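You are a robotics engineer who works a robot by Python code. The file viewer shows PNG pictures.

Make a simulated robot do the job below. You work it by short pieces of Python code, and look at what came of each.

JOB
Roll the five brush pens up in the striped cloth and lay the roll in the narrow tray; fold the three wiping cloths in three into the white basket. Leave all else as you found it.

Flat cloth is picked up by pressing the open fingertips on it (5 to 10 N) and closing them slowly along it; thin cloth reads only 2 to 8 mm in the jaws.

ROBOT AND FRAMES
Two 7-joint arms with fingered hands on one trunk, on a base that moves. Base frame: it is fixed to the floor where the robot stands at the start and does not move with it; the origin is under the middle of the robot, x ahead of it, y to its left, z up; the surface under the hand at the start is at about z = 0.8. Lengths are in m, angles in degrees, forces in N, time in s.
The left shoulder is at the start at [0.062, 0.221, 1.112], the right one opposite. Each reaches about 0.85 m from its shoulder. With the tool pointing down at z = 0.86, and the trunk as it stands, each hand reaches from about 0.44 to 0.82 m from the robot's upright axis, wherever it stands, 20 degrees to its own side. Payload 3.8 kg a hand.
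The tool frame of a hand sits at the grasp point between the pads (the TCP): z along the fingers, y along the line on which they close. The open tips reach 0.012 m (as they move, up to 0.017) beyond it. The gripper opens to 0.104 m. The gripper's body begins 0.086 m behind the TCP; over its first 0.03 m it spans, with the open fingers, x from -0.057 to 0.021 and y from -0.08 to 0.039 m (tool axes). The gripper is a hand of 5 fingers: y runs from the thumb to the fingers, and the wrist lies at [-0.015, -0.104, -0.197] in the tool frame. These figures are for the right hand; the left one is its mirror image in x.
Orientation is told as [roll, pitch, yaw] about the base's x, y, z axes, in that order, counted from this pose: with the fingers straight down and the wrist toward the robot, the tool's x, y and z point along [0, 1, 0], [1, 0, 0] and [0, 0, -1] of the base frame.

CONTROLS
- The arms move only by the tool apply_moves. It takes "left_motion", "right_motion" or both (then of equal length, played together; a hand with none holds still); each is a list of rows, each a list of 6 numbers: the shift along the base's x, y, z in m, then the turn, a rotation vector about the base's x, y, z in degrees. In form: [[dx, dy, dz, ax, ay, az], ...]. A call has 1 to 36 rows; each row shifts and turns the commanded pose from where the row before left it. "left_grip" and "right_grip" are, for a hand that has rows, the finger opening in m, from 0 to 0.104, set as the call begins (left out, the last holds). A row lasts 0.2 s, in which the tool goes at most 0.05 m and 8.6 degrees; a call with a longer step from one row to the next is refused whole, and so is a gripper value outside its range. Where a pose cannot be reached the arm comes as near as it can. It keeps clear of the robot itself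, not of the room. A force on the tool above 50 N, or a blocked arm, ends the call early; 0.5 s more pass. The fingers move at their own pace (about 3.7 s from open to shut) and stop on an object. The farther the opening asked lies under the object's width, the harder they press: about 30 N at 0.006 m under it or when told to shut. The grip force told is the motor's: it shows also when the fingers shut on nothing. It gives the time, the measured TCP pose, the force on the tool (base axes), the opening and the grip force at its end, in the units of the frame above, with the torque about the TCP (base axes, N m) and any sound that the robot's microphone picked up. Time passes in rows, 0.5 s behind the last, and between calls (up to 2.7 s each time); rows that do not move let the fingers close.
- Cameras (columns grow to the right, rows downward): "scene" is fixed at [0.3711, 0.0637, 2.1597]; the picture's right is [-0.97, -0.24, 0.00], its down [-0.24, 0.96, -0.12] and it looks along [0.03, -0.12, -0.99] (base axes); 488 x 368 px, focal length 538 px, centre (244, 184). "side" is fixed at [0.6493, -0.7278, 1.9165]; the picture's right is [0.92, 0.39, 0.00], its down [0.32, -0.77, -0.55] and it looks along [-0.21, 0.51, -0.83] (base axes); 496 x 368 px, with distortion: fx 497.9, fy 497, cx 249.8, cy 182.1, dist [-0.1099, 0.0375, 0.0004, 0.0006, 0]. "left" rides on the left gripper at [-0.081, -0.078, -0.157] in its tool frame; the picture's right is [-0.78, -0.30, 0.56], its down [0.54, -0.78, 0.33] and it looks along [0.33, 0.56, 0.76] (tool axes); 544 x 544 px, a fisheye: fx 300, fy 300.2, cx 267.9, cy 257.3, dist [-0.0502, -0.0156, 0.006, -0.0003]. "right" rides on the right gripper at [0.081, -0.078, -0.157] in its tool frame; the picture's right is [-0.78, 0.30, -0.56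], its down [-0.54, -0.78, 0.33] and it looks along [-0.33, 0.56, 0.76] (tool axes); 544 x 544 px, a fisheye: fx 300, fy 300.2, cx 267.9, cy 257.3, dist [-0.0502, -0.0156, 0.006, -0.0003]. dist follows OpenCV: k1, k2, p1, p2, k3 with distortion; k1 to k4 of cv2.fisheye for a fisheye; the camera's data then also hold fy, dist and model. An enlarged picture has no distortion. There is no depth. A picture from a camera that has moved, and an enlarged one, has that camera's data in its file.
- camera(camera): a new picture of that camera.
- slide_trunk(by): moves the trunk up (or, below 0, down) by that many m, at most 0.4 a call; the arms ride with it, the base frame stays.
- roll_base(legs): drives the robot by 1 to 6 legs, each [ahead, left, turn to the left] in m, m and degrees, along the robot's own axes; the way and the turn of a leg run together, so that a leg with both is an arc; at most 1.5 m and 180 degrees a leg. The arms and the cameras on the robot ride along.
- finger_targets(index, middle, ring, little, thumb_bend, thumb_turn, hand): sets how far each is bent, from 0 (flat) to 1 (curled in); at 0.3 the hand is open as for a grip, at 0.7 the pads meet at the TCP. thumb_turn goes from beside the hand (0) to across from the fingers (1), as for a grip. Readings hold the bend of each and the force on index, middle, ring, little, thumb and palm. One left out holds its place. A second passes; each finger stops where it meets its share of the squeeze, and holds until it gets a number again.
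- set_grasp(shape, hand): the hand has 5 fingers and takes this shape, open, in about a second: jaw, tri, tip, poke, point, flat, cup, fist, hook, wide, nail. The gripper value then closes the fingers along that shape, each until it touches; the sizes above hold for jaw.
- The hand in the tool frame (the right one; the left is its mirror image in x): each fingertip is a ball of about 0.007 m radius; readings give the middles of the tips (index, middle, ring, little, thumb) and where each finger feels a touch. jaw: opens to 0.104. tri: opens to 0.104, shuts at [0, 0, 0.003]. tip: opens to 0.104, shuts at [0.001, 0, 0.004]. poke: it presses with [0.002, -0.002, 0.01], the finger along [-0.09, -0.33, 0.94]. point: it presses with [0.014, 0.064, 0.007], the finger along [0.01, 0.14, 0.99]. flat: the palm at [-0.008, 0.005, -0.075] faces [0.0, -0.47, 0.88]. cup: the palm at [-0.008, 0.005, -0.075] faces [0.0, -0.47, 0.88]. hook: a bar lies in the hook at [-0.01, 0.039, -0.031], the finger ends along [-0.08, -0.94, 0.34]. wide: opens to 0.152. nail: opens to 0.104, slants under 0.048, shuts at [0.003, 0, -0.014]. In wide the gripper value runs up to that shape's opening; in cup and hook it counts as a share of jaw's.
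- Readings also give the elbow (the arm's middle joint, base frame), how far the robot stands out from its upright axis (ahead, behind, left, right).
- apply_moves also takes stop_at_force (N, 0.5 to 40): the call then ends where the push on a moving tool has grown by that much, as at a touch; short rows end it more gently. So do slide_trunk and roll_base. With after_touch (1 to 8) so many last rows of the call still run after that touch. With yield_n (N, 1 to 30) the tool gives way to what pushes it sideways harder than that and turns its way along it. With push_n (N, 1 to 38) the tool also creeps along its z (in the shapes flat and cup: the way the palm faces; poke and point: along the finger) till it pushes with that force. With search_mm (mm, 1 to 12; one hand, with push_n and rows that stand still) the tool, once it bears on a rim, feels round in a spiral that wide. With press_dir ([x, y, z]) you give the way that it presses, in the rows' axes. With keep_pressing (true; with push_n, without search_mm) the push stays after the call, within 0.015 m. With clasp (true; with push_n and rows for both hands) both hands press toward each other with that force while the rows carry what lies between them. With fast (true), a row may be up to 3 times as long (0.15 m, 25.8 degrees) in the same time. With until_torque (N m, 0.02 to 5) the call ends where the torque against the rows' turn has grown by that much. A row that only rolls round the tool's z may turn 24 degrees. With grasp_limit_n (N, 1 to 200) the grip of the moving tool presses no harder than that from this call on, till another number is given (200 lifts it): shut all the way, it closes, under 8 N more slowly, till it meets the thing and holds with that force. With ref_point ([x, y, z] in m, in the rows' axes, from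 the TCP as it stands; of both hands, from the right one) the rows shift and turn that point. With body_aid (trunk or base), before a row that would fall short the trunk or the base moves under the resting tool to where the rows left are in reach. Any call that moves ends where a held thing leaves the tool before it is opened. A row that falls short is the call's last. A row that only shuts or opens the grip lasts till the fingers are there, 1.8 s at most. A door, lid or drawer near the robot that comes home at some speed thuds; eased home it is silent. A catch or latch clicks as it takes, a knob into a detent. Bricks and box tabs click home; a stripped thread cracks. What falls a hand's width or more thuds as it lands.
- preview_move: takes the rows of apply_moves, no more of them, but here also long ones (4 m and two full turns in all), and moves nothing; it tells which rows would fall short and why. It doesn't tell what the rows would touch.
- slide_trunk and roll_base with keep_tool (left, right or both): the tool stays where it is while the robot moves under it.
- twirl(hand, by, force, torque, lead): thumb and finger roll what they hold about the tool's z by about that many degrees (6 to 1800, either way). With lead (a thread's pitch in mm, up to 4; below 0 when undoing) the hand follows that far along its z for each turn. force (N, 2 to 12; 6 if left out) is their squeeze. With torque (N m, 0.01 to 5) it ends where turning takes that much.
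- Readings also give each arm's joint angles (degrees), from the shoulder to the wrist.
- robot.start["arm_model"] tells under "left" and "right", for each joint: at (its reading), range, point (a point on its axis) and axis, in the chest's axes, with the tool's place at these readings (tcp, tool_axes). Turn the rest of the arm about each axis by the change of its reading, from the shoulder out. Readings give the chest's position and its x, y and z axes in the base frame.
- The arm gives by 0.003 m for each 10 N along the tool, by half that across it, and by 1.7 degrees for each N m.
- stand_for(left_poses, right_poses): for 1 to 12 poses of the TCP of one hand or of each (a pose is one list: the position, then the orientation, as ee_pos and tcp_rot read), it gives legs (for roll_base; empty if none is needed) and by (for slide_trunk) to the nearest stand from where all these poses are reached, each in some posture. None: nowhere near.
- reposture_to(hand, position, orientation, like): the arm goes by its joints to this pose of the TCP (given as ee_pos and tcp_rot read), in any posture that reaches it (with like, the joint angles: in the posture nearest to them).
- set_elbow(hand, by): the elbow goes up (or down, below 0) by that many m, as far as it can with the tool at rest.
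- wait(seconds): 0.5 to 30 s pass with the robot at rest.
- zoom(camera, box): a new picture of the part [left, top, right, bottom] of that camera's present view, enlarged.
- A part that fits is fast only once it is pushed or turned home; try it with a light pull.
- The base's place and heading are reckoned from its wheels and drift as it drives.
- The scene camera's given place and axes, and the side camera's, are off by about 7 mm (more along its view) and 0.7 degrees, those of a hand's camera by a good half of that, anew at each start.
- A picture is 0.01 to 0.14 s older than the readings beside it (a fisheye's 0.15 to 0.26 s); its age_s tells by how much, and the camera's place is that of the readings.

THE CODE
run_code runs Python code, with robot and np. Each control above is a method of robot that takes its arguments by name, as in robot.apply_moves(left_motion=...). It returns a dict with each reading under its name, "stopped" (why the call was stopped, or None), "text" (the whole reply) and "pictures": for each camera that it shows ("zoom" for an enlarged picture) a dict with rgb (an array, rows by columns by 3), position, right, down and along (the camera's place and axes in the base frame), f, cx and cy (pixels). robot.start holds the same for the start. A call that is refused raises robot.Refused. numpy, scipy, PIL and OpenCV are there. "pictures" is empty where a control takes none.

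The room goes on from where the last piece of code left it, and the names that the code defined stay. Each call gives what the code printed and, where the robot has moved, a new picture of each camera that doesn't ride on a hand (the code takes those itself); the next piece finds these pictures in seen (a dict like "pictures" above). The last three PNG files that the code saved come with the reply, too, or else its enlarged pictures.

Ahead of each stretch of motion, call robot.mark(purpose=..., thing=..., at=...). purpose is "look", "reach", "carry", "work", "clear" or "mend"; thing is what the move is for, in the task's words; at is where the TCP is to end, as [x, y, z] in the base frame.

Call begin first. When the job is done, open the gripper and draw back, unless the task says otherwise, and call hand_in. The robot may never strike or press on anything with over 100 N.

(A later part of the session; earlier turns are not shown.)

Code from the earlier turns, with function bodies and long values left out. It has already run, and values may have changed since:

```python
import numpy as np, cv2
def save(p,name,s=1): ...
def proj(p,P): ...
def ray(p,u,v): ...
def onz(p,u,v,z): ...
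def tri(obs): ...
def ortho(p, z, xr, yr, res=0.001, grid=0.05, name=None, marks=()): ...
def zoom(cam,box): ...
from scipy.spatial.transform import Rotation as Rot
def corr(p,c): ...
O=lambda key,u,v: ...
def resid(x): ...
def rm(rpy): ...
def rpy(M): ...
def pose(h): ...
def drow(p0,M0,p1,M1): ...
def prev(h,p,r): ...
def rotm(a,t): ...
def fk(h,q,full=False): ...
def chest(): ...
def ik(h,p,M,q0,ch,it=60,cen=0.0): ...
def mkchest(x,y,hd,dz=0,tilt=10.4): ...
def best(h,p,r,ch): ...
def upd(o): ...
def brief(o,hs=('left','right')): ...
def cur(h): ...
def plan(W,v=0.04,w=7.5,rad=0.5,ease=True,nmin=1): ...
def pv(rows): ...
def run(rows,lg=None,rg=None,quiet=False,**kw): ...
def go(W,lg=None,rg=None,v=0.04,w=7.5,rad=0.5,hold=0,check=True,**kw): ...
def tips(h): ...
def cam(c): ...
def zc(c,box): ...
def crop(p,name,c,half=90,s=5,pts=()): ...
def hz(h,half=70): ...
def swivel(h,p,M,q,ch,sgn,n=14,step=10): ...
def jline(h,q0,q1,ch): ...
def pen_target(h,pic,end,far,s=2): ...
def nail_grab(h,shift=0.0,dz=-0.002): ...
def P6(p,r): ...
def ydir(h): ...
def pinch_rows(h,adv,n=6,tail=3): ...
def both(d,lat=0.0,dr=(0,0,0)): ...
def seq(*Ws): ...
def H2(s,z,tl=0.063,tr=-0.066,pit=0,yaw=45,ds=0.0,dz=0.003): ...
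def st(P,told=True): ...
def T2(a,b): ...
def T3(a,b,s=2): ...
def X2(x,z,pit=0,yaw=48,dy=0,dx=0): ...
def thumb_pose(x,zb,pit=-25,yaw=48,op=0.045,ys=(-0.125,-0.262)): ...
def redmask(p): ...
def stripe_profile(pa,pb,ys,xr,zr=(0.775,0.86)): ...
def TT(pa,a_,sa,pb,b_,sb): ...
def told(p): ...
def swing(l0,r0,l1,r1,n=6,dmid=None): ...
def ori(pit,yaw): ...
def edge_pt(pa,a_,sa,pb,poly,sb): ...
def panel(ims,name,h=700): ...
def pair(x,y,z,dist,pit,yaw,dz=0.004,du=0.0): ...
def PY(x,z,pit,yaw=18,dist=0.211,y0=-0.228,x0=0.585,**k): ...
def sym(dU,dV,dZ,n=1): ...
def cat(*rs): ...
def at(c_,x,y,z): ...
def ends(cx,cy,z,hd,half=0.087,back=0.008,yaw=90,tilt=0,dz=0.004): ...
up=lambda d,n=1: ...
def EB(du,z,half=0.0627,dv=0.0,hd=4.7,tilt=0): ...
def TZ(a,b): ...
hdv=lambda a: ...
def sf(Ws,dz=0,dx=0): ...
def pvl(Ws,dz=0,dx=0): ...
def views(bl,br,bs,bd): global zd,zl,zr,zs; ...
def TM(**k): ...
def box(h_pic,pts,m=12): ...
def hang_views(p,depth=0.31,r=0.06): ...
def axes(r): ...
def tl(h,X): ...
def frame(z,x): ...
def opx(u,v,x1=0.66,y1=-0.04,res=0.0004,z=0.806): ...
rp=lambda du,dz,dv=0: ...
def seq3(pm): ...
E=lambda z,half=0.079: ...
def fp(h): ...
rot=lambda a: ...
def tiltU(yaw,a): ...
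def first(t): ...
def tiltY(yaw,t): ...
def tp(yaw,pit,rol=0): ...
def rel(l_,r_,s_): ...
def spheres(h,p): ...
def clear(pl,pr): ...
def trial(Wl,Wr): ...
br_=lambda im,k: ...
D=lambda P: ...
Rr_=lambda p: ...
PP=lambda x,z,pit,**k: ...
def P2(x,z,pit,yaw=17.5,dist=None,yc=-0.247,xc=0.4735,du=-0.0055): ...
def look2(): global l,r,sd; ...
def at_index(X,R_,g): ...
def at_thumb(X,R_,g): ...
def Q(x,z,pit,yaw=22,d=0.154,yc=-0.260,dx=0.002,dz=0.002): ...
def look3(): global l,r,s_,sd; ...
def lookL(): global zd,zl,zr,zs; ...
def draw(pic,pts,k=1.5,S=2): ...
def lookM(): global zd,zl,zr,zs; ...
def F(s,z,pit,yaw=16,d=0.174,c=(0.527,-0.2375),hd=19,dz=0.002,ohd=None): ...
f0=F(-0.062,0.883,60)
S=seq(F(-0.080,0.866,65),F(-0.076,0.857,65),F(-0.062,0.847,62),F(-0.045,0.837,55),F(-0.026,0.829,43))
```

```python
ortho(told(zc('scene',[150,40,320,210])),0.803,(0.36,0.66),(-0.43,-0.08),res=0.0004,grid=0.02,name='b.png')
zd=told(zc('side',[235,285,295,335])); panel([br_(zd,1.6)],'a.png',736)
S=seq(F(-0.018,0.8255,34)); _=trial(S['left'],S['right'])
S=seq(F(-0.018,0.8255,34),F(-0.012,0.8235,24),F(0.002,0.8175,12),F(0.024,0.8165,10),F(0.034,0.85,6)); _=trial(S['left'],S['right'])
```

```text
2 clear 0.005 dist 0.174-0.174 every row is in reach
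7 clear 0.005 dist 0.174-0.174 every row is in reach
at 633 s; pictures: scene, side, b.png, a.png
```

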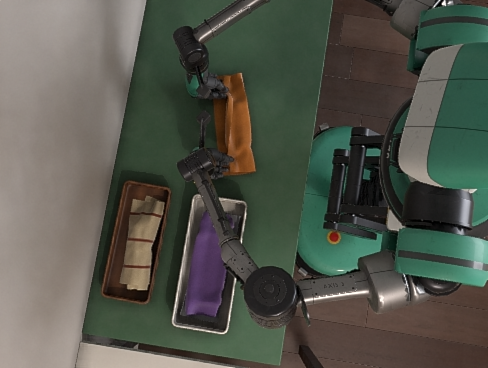

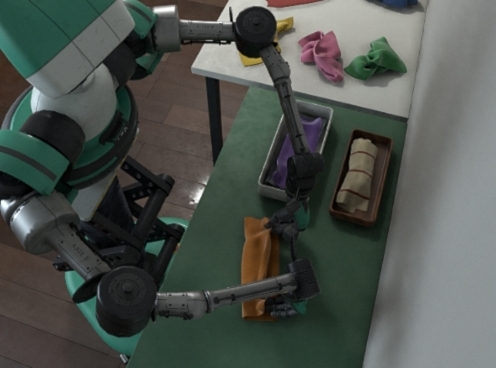

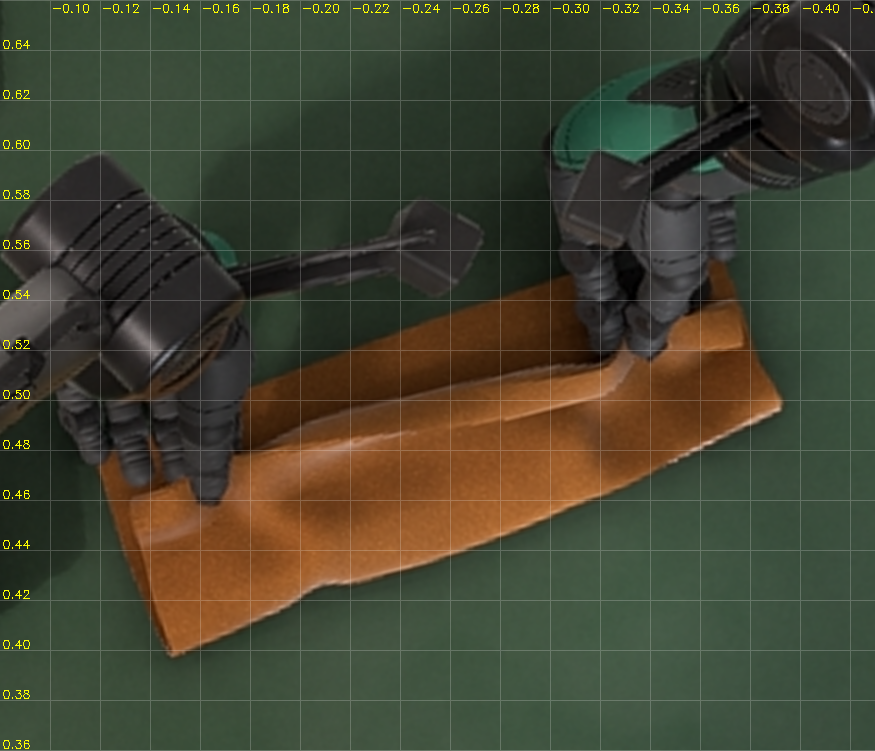

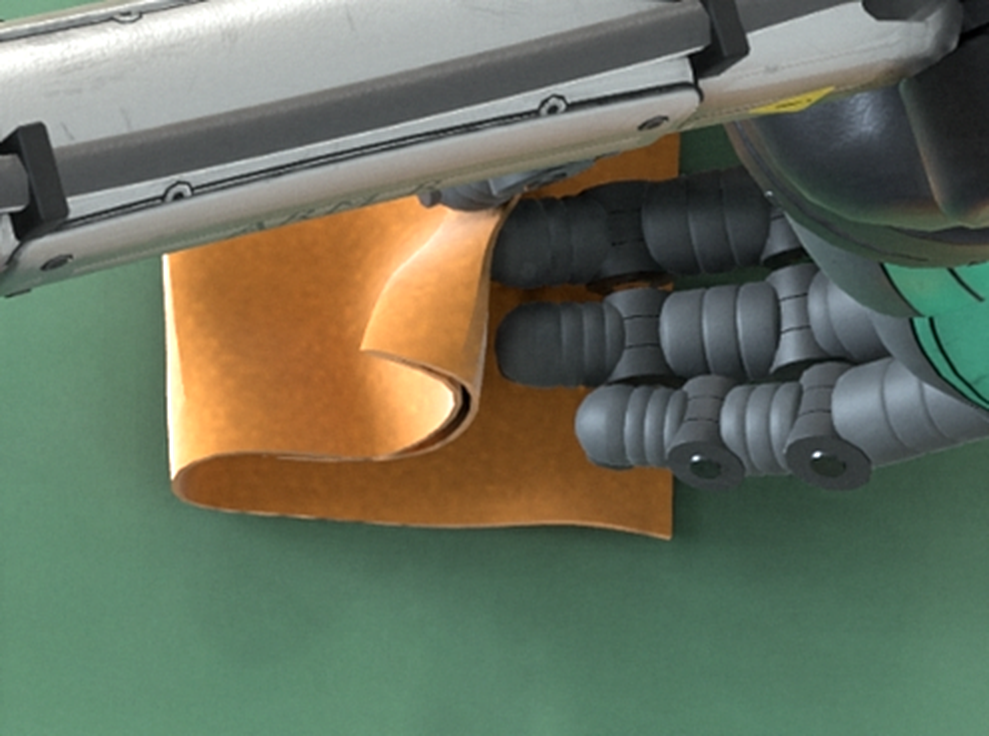

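```python
S=seq(F(-0.021,0.8245,26),F(-0.005,0.818,12),F(0.022,0.817,10),F(0.034,0.835,8),F(0.03,0.87,4))
robot.mark(purpose='clear',thing='orange wiping cloth',at=[float(v) for v in S['left'][-1][:3]])
o=go(S,lg=0.03,rg=0.03,v=0.014,w=4.5)
look3()
ortho(told(zc('scene',[150,40,320,210])),0.806,(0.36,0.66),(-0.43,-0.08),res=0.0004,grid=0.02,name='c.png')
```

```text
preview 14 rows: every row is in reach
t 636.5 stopped: None
  left p [0.5274, -0.1457, 0.872] r [-1.4, 4.2, 3.1] F [0.2, 0.5, -1.2] gap 0.0304 gf 0.1 ff [0.0, 0.0, 0.0, 0.0, 0.1, 0.0] q [113.1, 25.0, -124.6, 105.0, 60.3, -54.3, 93.4]
  right p [0.5837, -0.3102, 0.87] r [1.1, 3.9, 35.1] F [-0.6, -0.3, -0.3] gap 0.0296 gf 0.0 ff [0.0, 0.0, 0.0, 0.1, 0.0, 0.0] q [92.0, 48.7, -100.1, 97.5, 71.7, -45.9, 26.4]
  | left joints allow a turn about the tool's z of: [40.0, -140.0] / right joints allow a turn about the tool's z of: [160.0, -100.0]
at 637 s; pictures: scene, side, a.png, b.png, c.png
```

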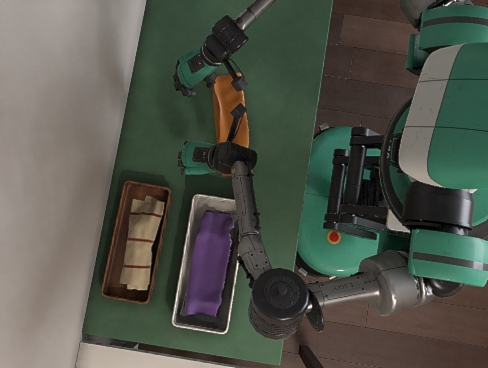

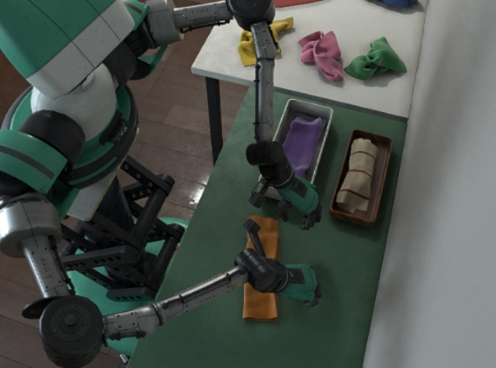

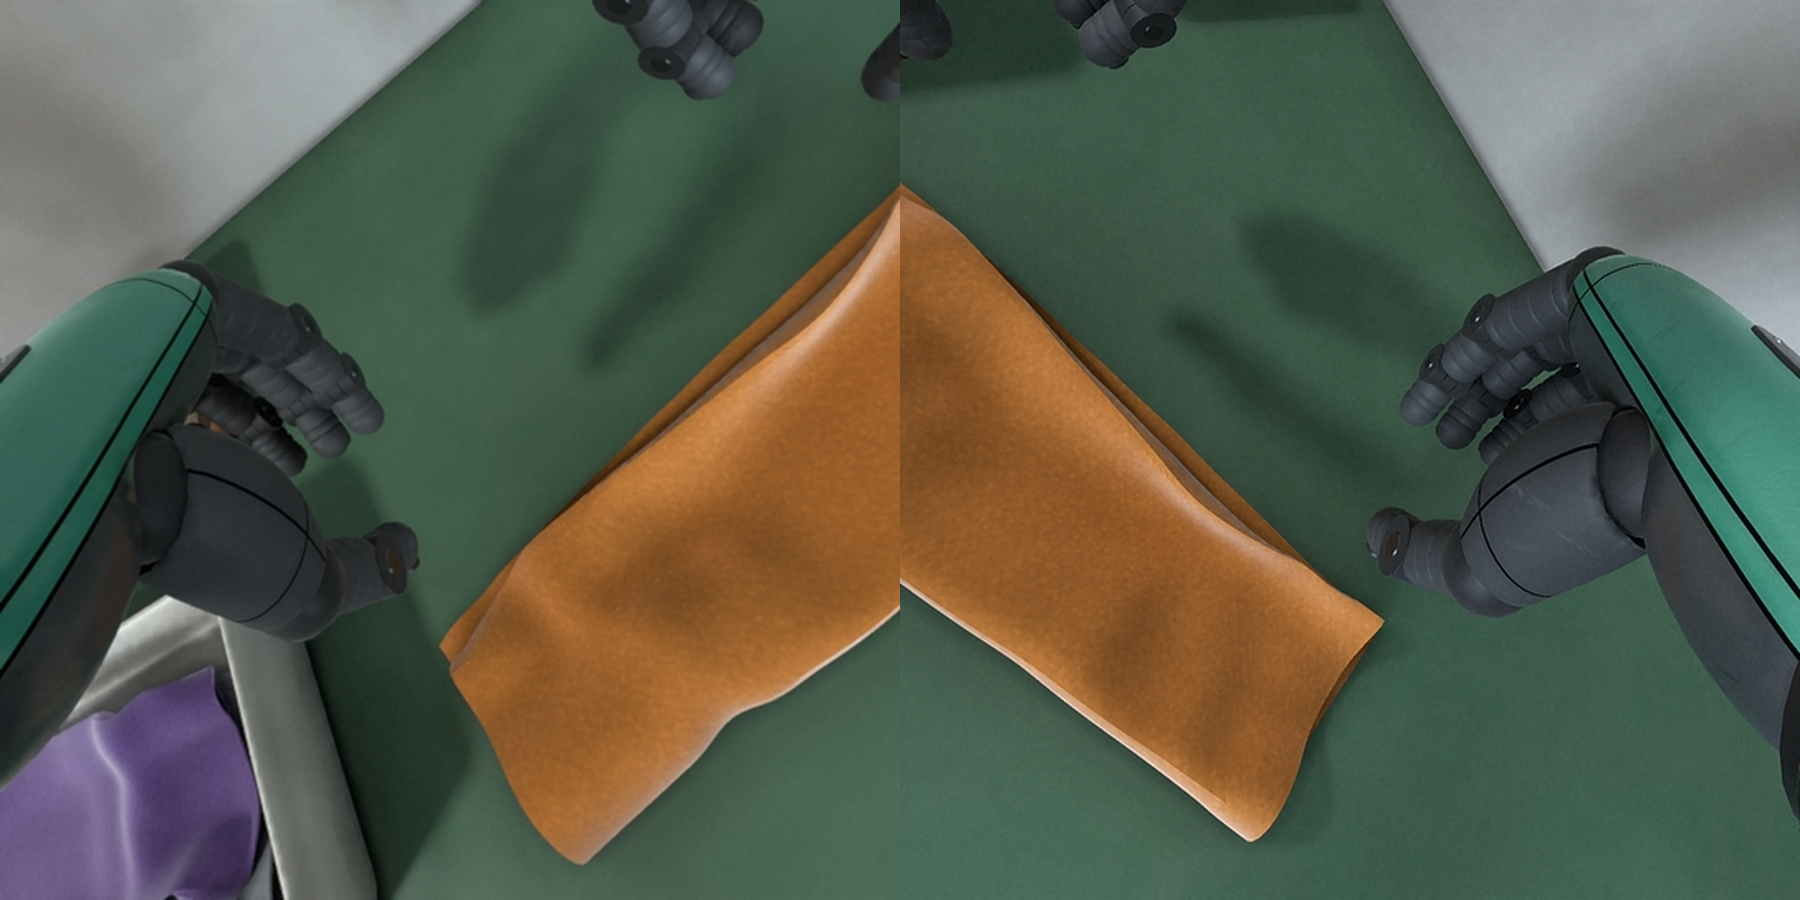

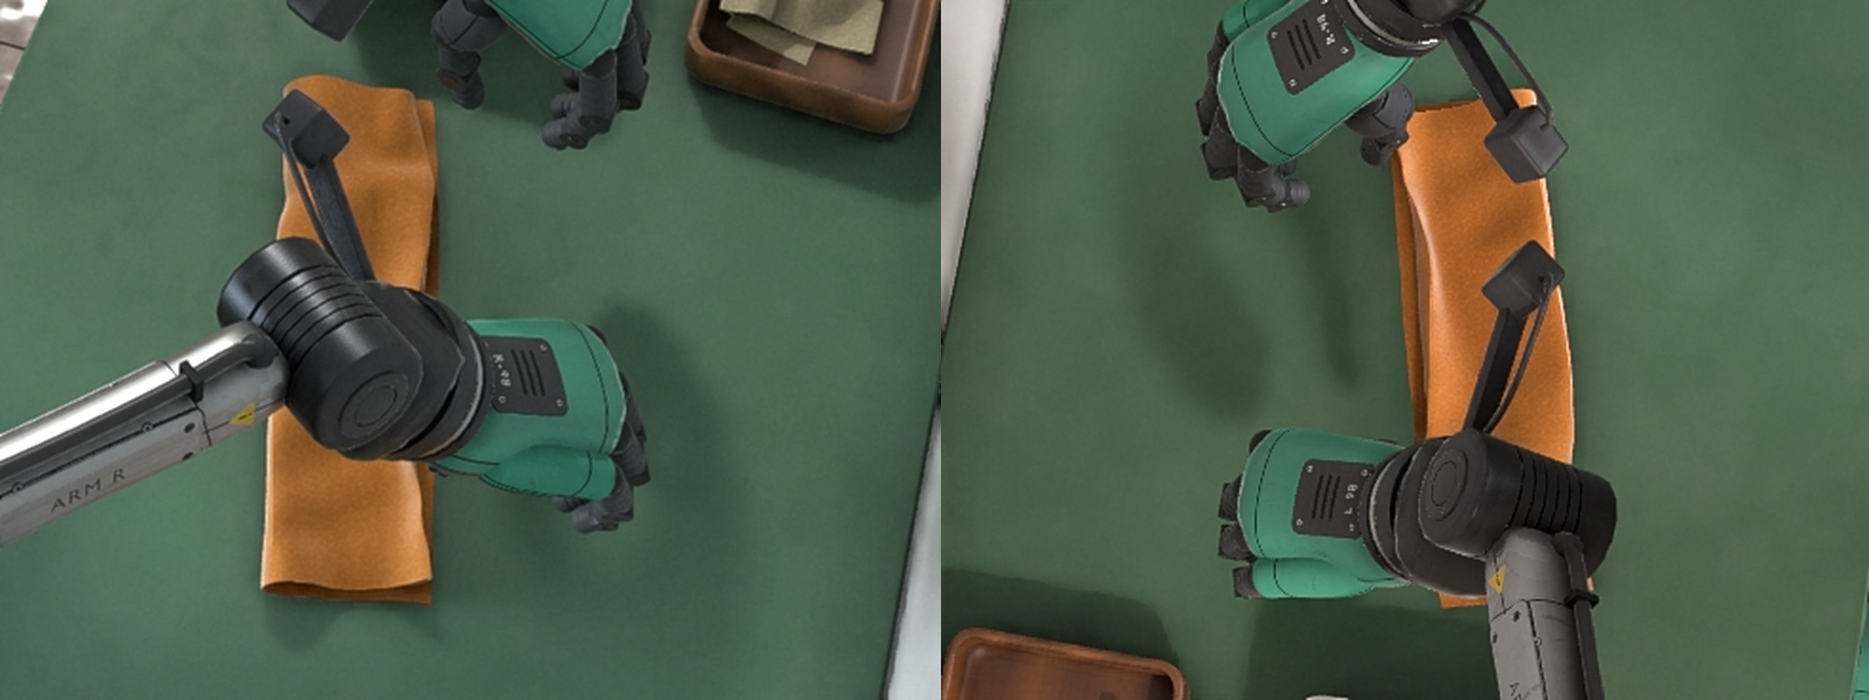

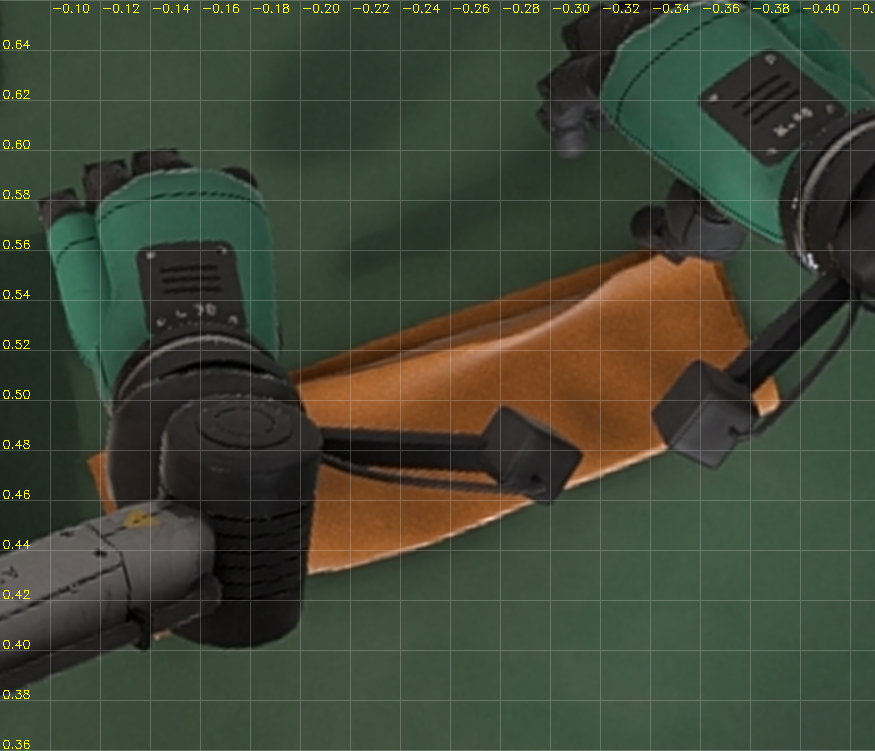

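```python
L=cam('left'); Rr=cam('right')
ortho(L,0.806,(0.36,0.62),(-0.42,-0.08),res=0.0004,grid=0.02,name='a.png')
ortho(told(zc('side',[215,190,365,340])),0.805,(0.36,0.62),(-0.42,-0.08),res=0.0004,grid=0.02,name='b.png')
E1=ends(0.485,-0.255,0.86,20,half=0.080,back=0); E2=ends(0.485,-0.255,0.826,20,half=0.080,back=0)
Em=ends(0.505,-0.247,0.878,20,half=0.088,back=0,yaw=55)
S=seq(Em,E1,E2); _=trial(S['left'],S['right'])
S=seq(Em,E1,E2,ends(0.485,-0.255,0.93,20,half=0.058,back=0),EB(-0.002,0.93,0.058,dv=-0.003),EB(-0.002,0.835,0.058,dv=-0.003))
rows,P=plan(S,0.05,8); print(len(rows['left']),robot.preview_move(left_motion=rows['left'],right_motion=rows['right'])['text'][:300])
print(min(clear(a,b) for a,b in zip(P['left'],P['right'])))
```

```text
12 clear 0.006 dist 0.160-0.175 every row is in reach
21 every row is in reach
left fingertips at the last pose, as now bent (base frame): [[0.441, 0.135, 0.836], [0.458, 0.136, 0.836], [0.474, 0.137, 0.84], [0.489, 0.136, 0.852], [0.443, 0.18, 0.837]]
right fingertips at the last pose, as now bent (base frame): [[0.448, 0.064, 0.832], [0.465, 0.065, 0.83
-0.0048919721455596005
at 637 s; pictures: scene, side, a.png, b.png
```

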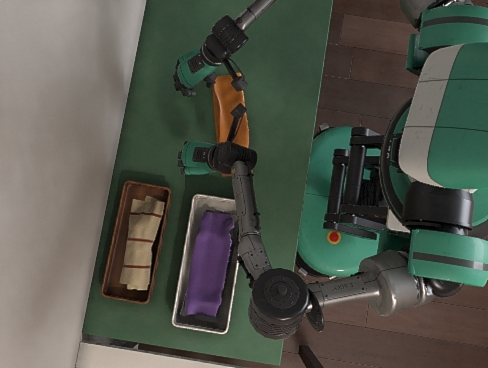

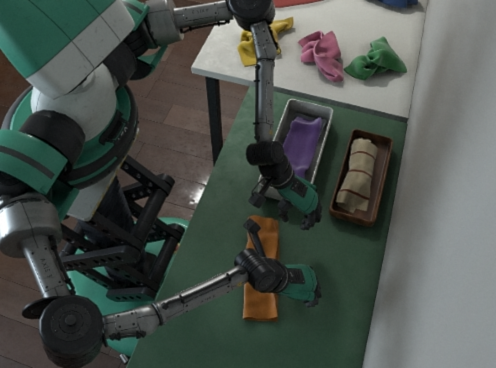

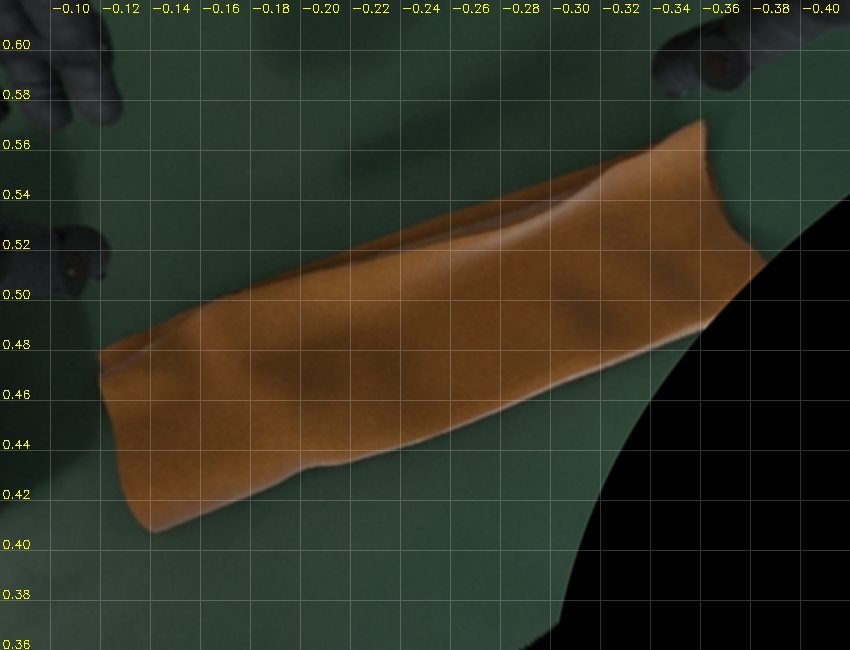

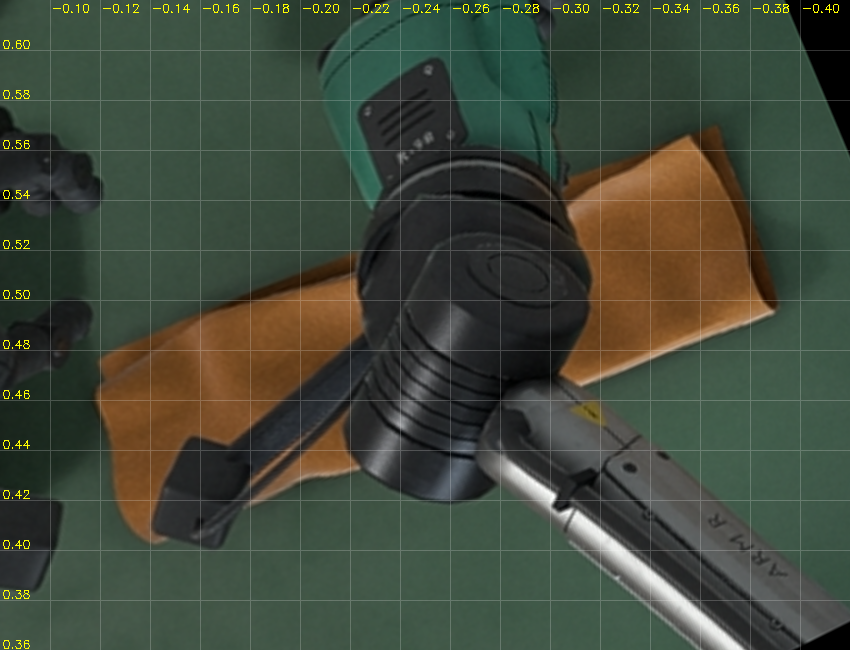

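```python
CX,CY,H_=0.487,-0.2548,20
E1=ends(CX,CY,0.853,H_,half=0.080,back=0); E2=ends(CX,CY,0.826,H_,half=0.080,back=0)
Em=ends(0.505,-0.247,0.872,H_,half=0.088,back=0,yaw=58)
robot.mark(purpose='reach',thing='orange wiping cloth',at=[float(v) for v in E2['right'][:3]])
o=go(seq(Em,E1,E2),lg=0.044,rg=0.044,v=0.03,w=7.5)
l=zoom('left',[170,190,430,450]); r=zoom('right',[110,190,370,450]); panel([br_(l,1.4),br_(r,1.4)],'a.png',900)
ortho(cam('left'),0.807,(0.36,0.62),(-0.42,-0.08),res=0.0004,grid=0.02,name='b.png')
ortho(cam('right'),0.807,(0.36,0.62),(-0.42,-0.08),res=0.0004,grid=0.02,name='c.png')
print(tips('left'),tips('right'))
```

```text
preview 12 rows: every row is in reach
t 639.3 stopped: None
  left p [0.4595, -0.1805, 0.831] r [0.0, 0.0, -69.9] F [0.2, 0.5, -0.9] gap 0.0433 gf 0.1 ff [0.1, 0.0, 0.0, 0.0, 0.1, 0.0] q [103.3, 34.6, -122.3, 104.7, 96.8, -24.4, -12.5]
  right p [0.5151, -0.3302, 0.8262] r [0.2, -0.3, 109.8] F [-0.3, -0.5, 0.1] gap 0.0425 gf 0.0 ff [0.1, 0.0, 0.0, 0.0, 0.0, 0.0] q [79.7, 46.5, -90.7, 81.9, 118.4, -65.8, -81.3]
  | left joints allow a turn about the tool's z of: [160.0, 0.0] / right joints allow a turn about the tool's z of: [220.0, -110.0]
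[[ 0.4637 -0.21    0.8268]
 [ 0.4791 -0.2032  0.8267]
 [ 0.4954 -0.1982  0.831 ]
 [ 0.5089 -0.1964  0.8437]
 [ 0.4497 -0.1519  0.8282]] [[ 0.5004 -0.3053  0.8225]
 [ 0.516  -0.2994  0.8221]
 [ 0.5308 -0.2938  0.8262]
 [ 0.545  -0.2864  0.8383]
 [ 0.5252 -0.3586  0.8228]]
at 639 s; pictures: scene, side, a.png, b.png, c.png
```

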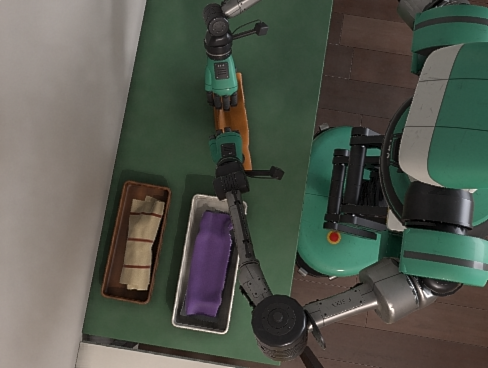

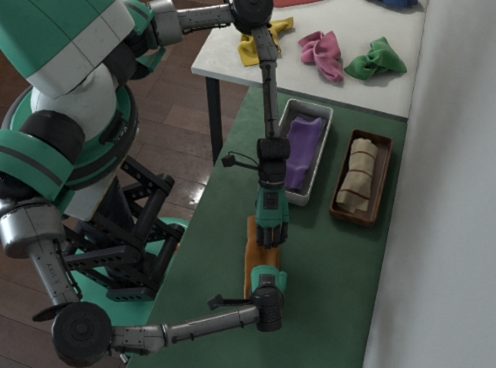

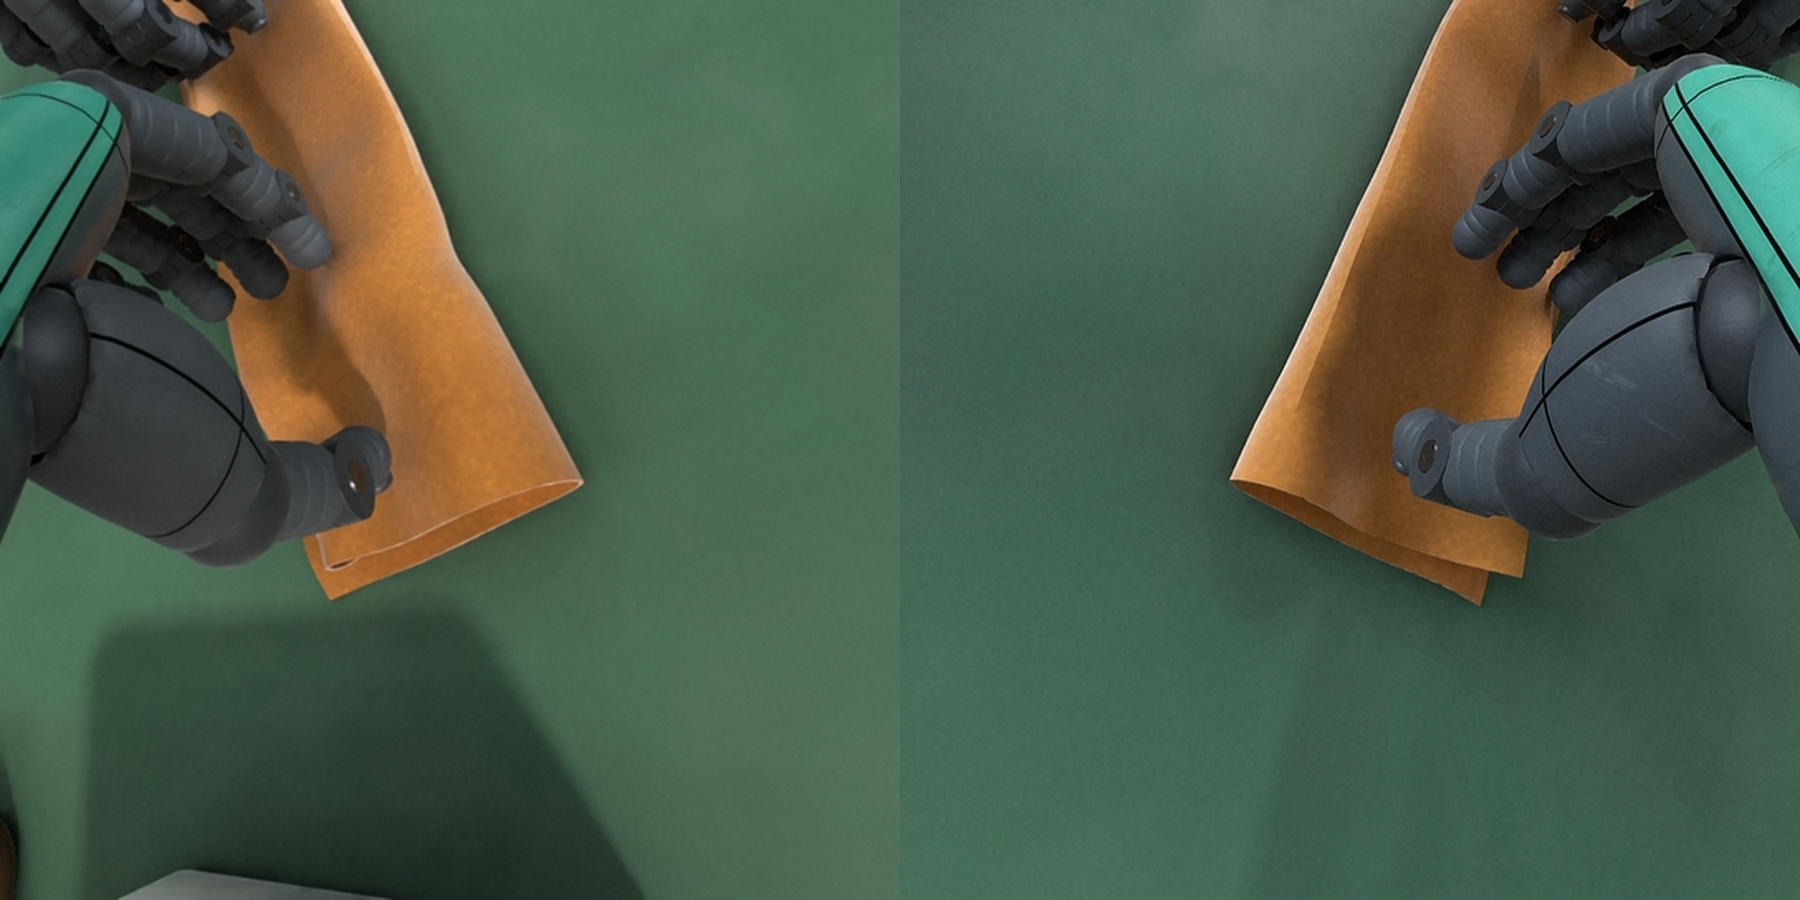

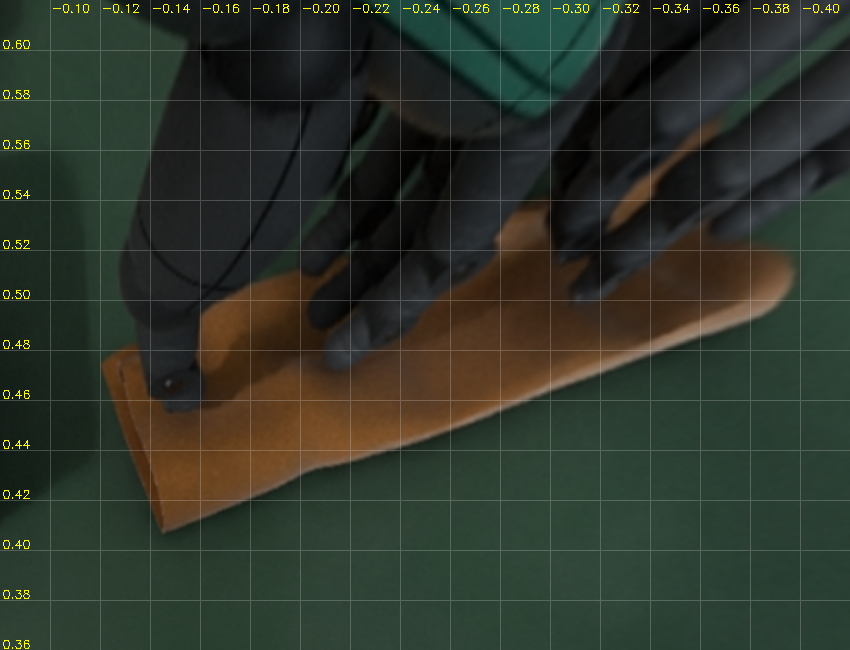

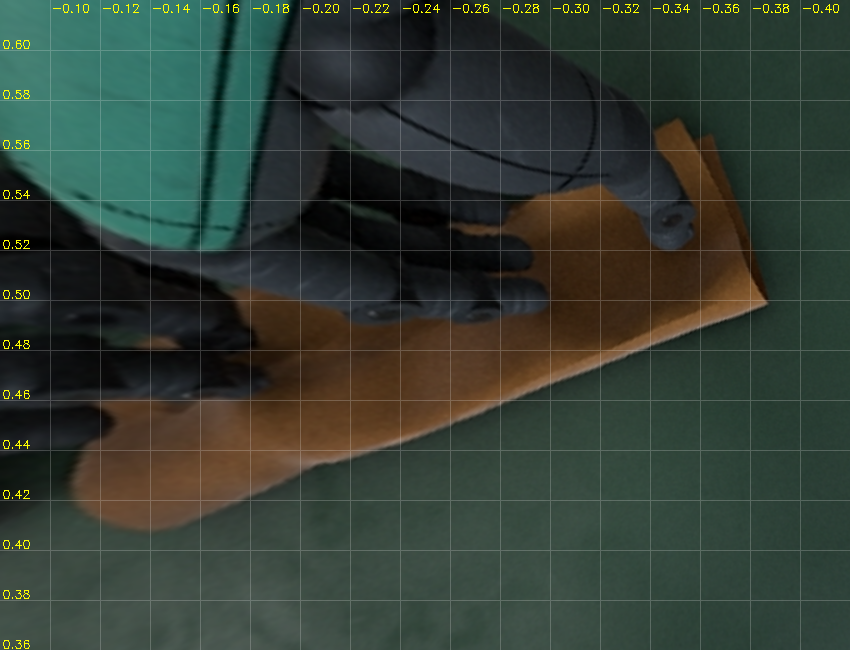

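```python
E3=ends(CX,CY+0.001,0.8135,H_,half=0.079,back=0,dz=0.002)
rows,_=plan(seq(E3),0.007,5)
o=run(rows)
o=run({'left':[[0]*6]*3,'right':[[0]*6]*3},push_n=7)
print(tips('left'),tips('right'))
l=zoom('left',[170,190,430,450]); r=zoom('right',[110,190,370,450]); panel([br_(l,1.4),br_(r,1.4)],'a.png',900)
```

```text
t 640.4 stopped: None
  left p [0.4594, -0.1791, 0.8151] r [0.1, -0.1, -69.9] F [0.4, 0.1, -1.0] gap 0.0433 gf 0.1 ff [0.1, 0.0, 0.0, 0.0, 0.1, 0.0] q [101.3, 34.1, -122.7, 103.3, 95.6, -23.1, -12.8]
  right p [0.5137, -0.3272, 0.8143] r [-0.3, 0.3, 110.2] F [-0.6, -0.4, 1.9] gap 0.0429 gf 0.1 ff [0.1, 0.0, 0.0, 0.1, 0.1, 0.0] q [78.6, 45.8, -90.9, 81.6, 117.2, -64.6, -81.9]
  | left joints allow a turn about the tool's z of: [0.0, 0.0] / right joints allow a turn about the tool's z of: [50.0, -110.0]
t 641.6 stopped: None
  left p [0.4594, -0.1799, 0.8128] r [0.2, 0.0, -69.8] F [-0.7, 0.6, 8.4] gap 0.0449 gf 0.1 ff [0.0, 0.0, 0.1, 0.1, 0.0, 0.0] q [100.9, 33.7, -122.8, 102.8, 95.1, -23.0, -12.3]
  right p [0.5139, -0.3268, 0.814] r [-0.3, 0.1, 110.1] F [0.5, -1.1, 6.6] gap 0.0429 gf 0.1 ff [0.1, 0.0, 0.1, 0.0, 0.0, 0.0] q [78.4, 45.6, -90.7, 81.1, 117.4, -64.6, -82.1]
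  | left joints allow a turn about the tool's z of: [0.0, 0.0] / right joints allow a turn about the tool's z of: [50.0, -110.0]
[[ 0.4636 -0.2093  0.8086]
 [ 0.4791 -0.2026  0.8085]
 [ 0.4953 -0.1976  0.8129]
 [ 0.5088 -0.1957  0.8256]
 [ 0.4495 -0.1513  0.81  ]] [[ 0.4987 -0.3017  0.809 ]
 [ 0.5147 -0.2961  0.8098]
 [ 0.5292 -0.2892  0.8144]
 [ 0.5434 -0.2828  0.8263]
 [ 0.5242 -0.3552  0.8109]]
at 642 s; pictures: scene, side, a.png
```

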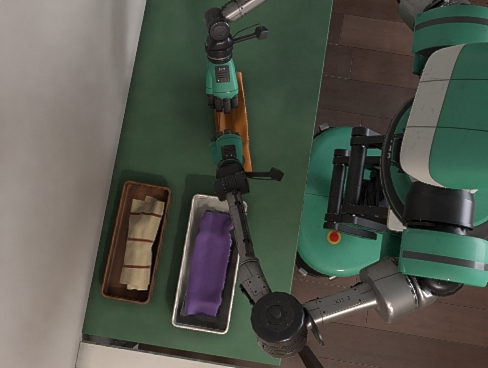

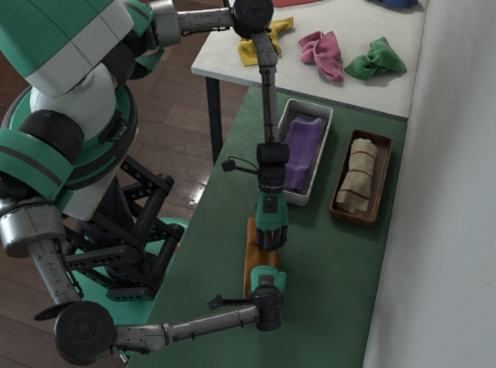

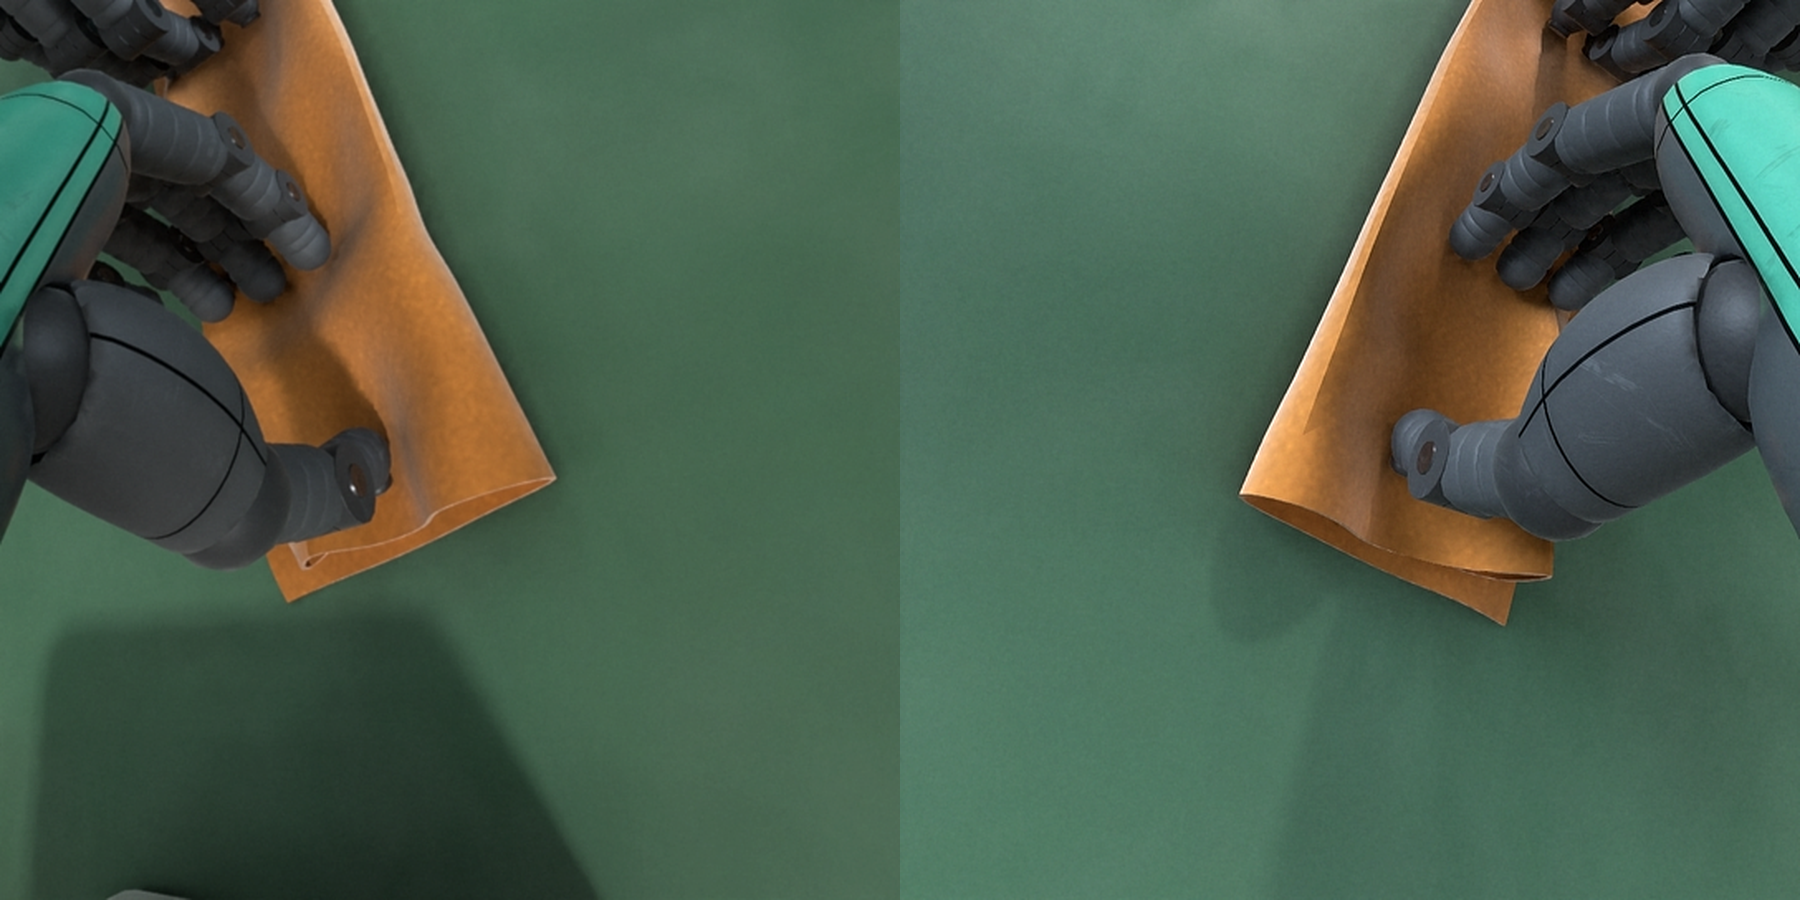

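```python
o=run({'left':pinch_rows('left',0.019,7,3),'right':pinch_rows('right',0.019,7,3)},lg=0.0,rg=0.0,push_n=7,grasp_limit_n=18)
print(tips('left'),tips('right'))
l=zoom('left',[170,190,430,450]); r=zoom('right',[110,190,370,450]); panel([br_(l,1.4),br_(r,1.4)],'a.png',900)
print(np.linalg.norm(cur('left')[:2]-cur('right')[:2])/2)
```

```text
t 644.2 stopped: None
  left p [0.4655, -0.1981, 0.8133] r [0.2, -0.3, -69.9] F [0.8, -2.1, 5.9] gap 0.0 gf 17.9 ff [0.0, 0.0, 0.0, 0.1, 0.1, 0.0] q [100.1, 30.6, -121.6, 100.6, 94.9, -23.2, -10.8]
  right p [0.5072, -0.3096, 0.8147] r [-0.2, 0.1, 110.1] F [0.0, 0.3, 5.5] gap 0.0 gf 17.6 ff [0.1, 0.1, 0.1, 0.0, 0.0, 0.1] q [78.3, 44.5, -90.7, 82.8, 116.1, -63.5, -79.3]
  | left joints allow a turn about the tool's z of: [0.0, 0.0] / right joints allow a turn about the tool's z of: [220.0, -110.0]
[[ 0.4638 -0.1996  0.8108]
 [ 0.4757 -0.1969  0.8104]
 [ 0.4905 -0.1904  0.8131]
 [ 0.5066 -0.1842  0.8258]
 [ 0.4628 -0.183   0.8103]] [[ 0.4981 -0.3055  0.8108]
 [ 0.5157 -0.3016  0.8107]
 [ 0.533  -0.2987  0.8145]
 [ 0.5475 -0.2932  0.8269]
 [ 0.5105 -0.3206  0.8122]]
0.059521298708949545
at 644 s; pictures: scene, side, a.png
```

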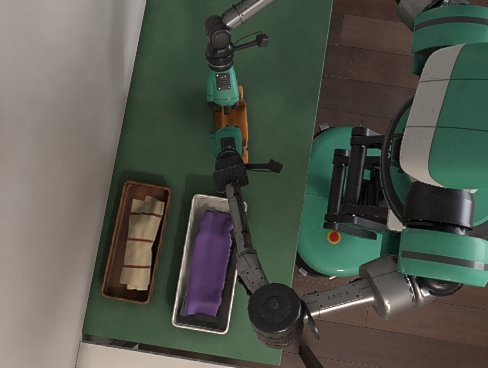

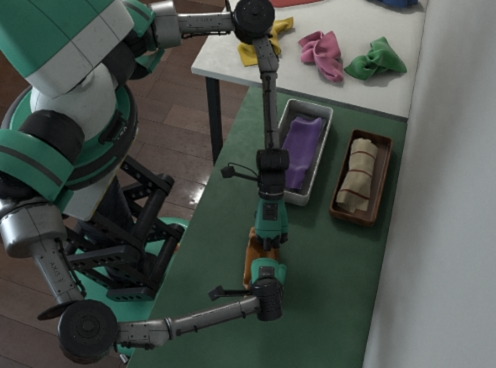

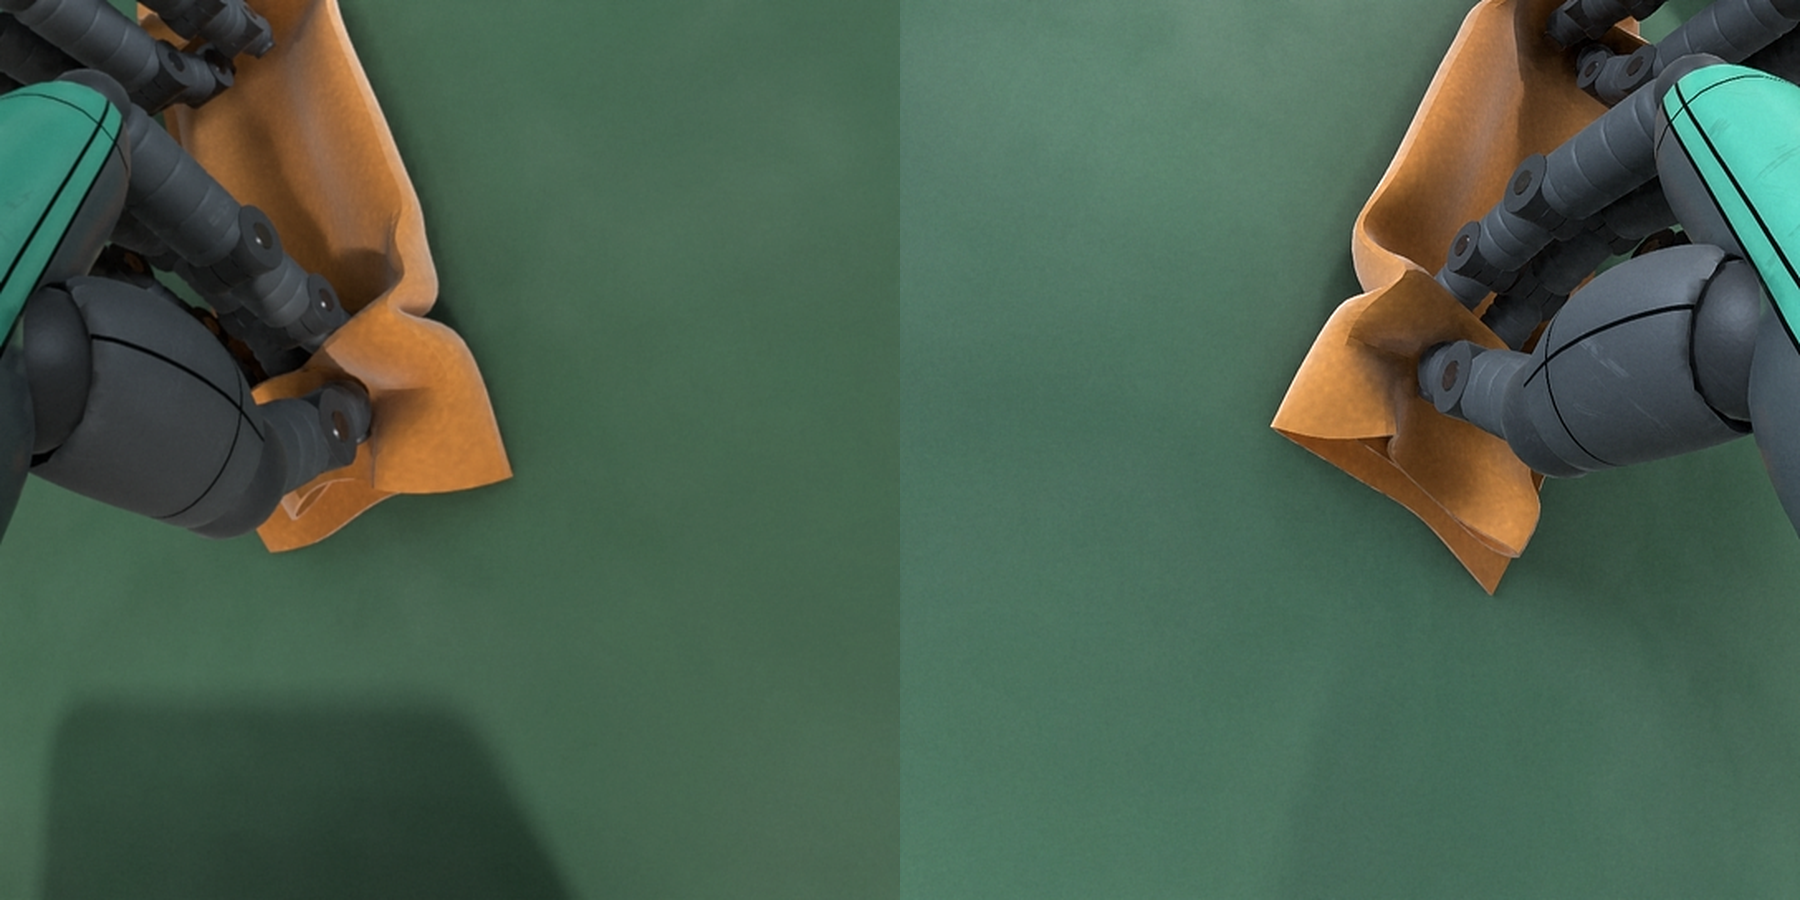

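```python
HF=0.0597
tgt=EB(-0.002,0.83,HF,dv=-0.003)
robot.mark(purpose='carry',thing='orange wiping cloth',at=[float(v) for v in tgt['right'][:3]])
o=run({'left':[[0,0,0.004,0,0,0],[0,0,0.008,0,0,0],[0,0,0.012,0,0,0],[0,0,0.012,0,0,0],[0,0,0.008,0,0,0]],'right':[[0,0,0.004,0,0,0],[0,0,0.008,0,0,0],[0,0,0.012,0,0,0],[0,0,0.012,0,0,0],[0,0,0.008,0,0,0]]})
l=zoom('left',[170,170,450,450]); r=zoom('right',[90,170,370,450]); panel([br_(l,1.4),br_(r,1.4)],'a.png',900)
sd=told(zc('side',[225,200,345,340])); panel([br_(sd,1.4)],'b.png',736)
```

```text
t 645.6 stopped: None
  left p [0.466, -0.197, 0.8536] r [0.1, -0.1, -69.8] F [0.5, -0.3, -1.5] gap 0.0 gf 17.7 ff [0.0, 0.1, 0.0, 0.1, 0.0, 0.0] q [103.8, 33.2, -118.7, 104.1, 96.8, -27.8, -10.2]
  right p [0.5073, -0.3094, 0.8558] r [0.0, 0.1, 110.2] F [-0.4, 0.4, -0.4] gap 0.0 gf 17.9 ff [0.1, 0.0, 0.0, 0.1, 0.1, 0.0] q [81.3, 46.5, -88.5, 86.5, 116.2, -66.8, -75.3]
  | left joints allow a turn about the tool's z of: [160.0, 0.0] / right joints allow a turn about the tool's z of: [210.0, -120.0]
at 646 s; pictures: scene, side, a.png, b.png
```

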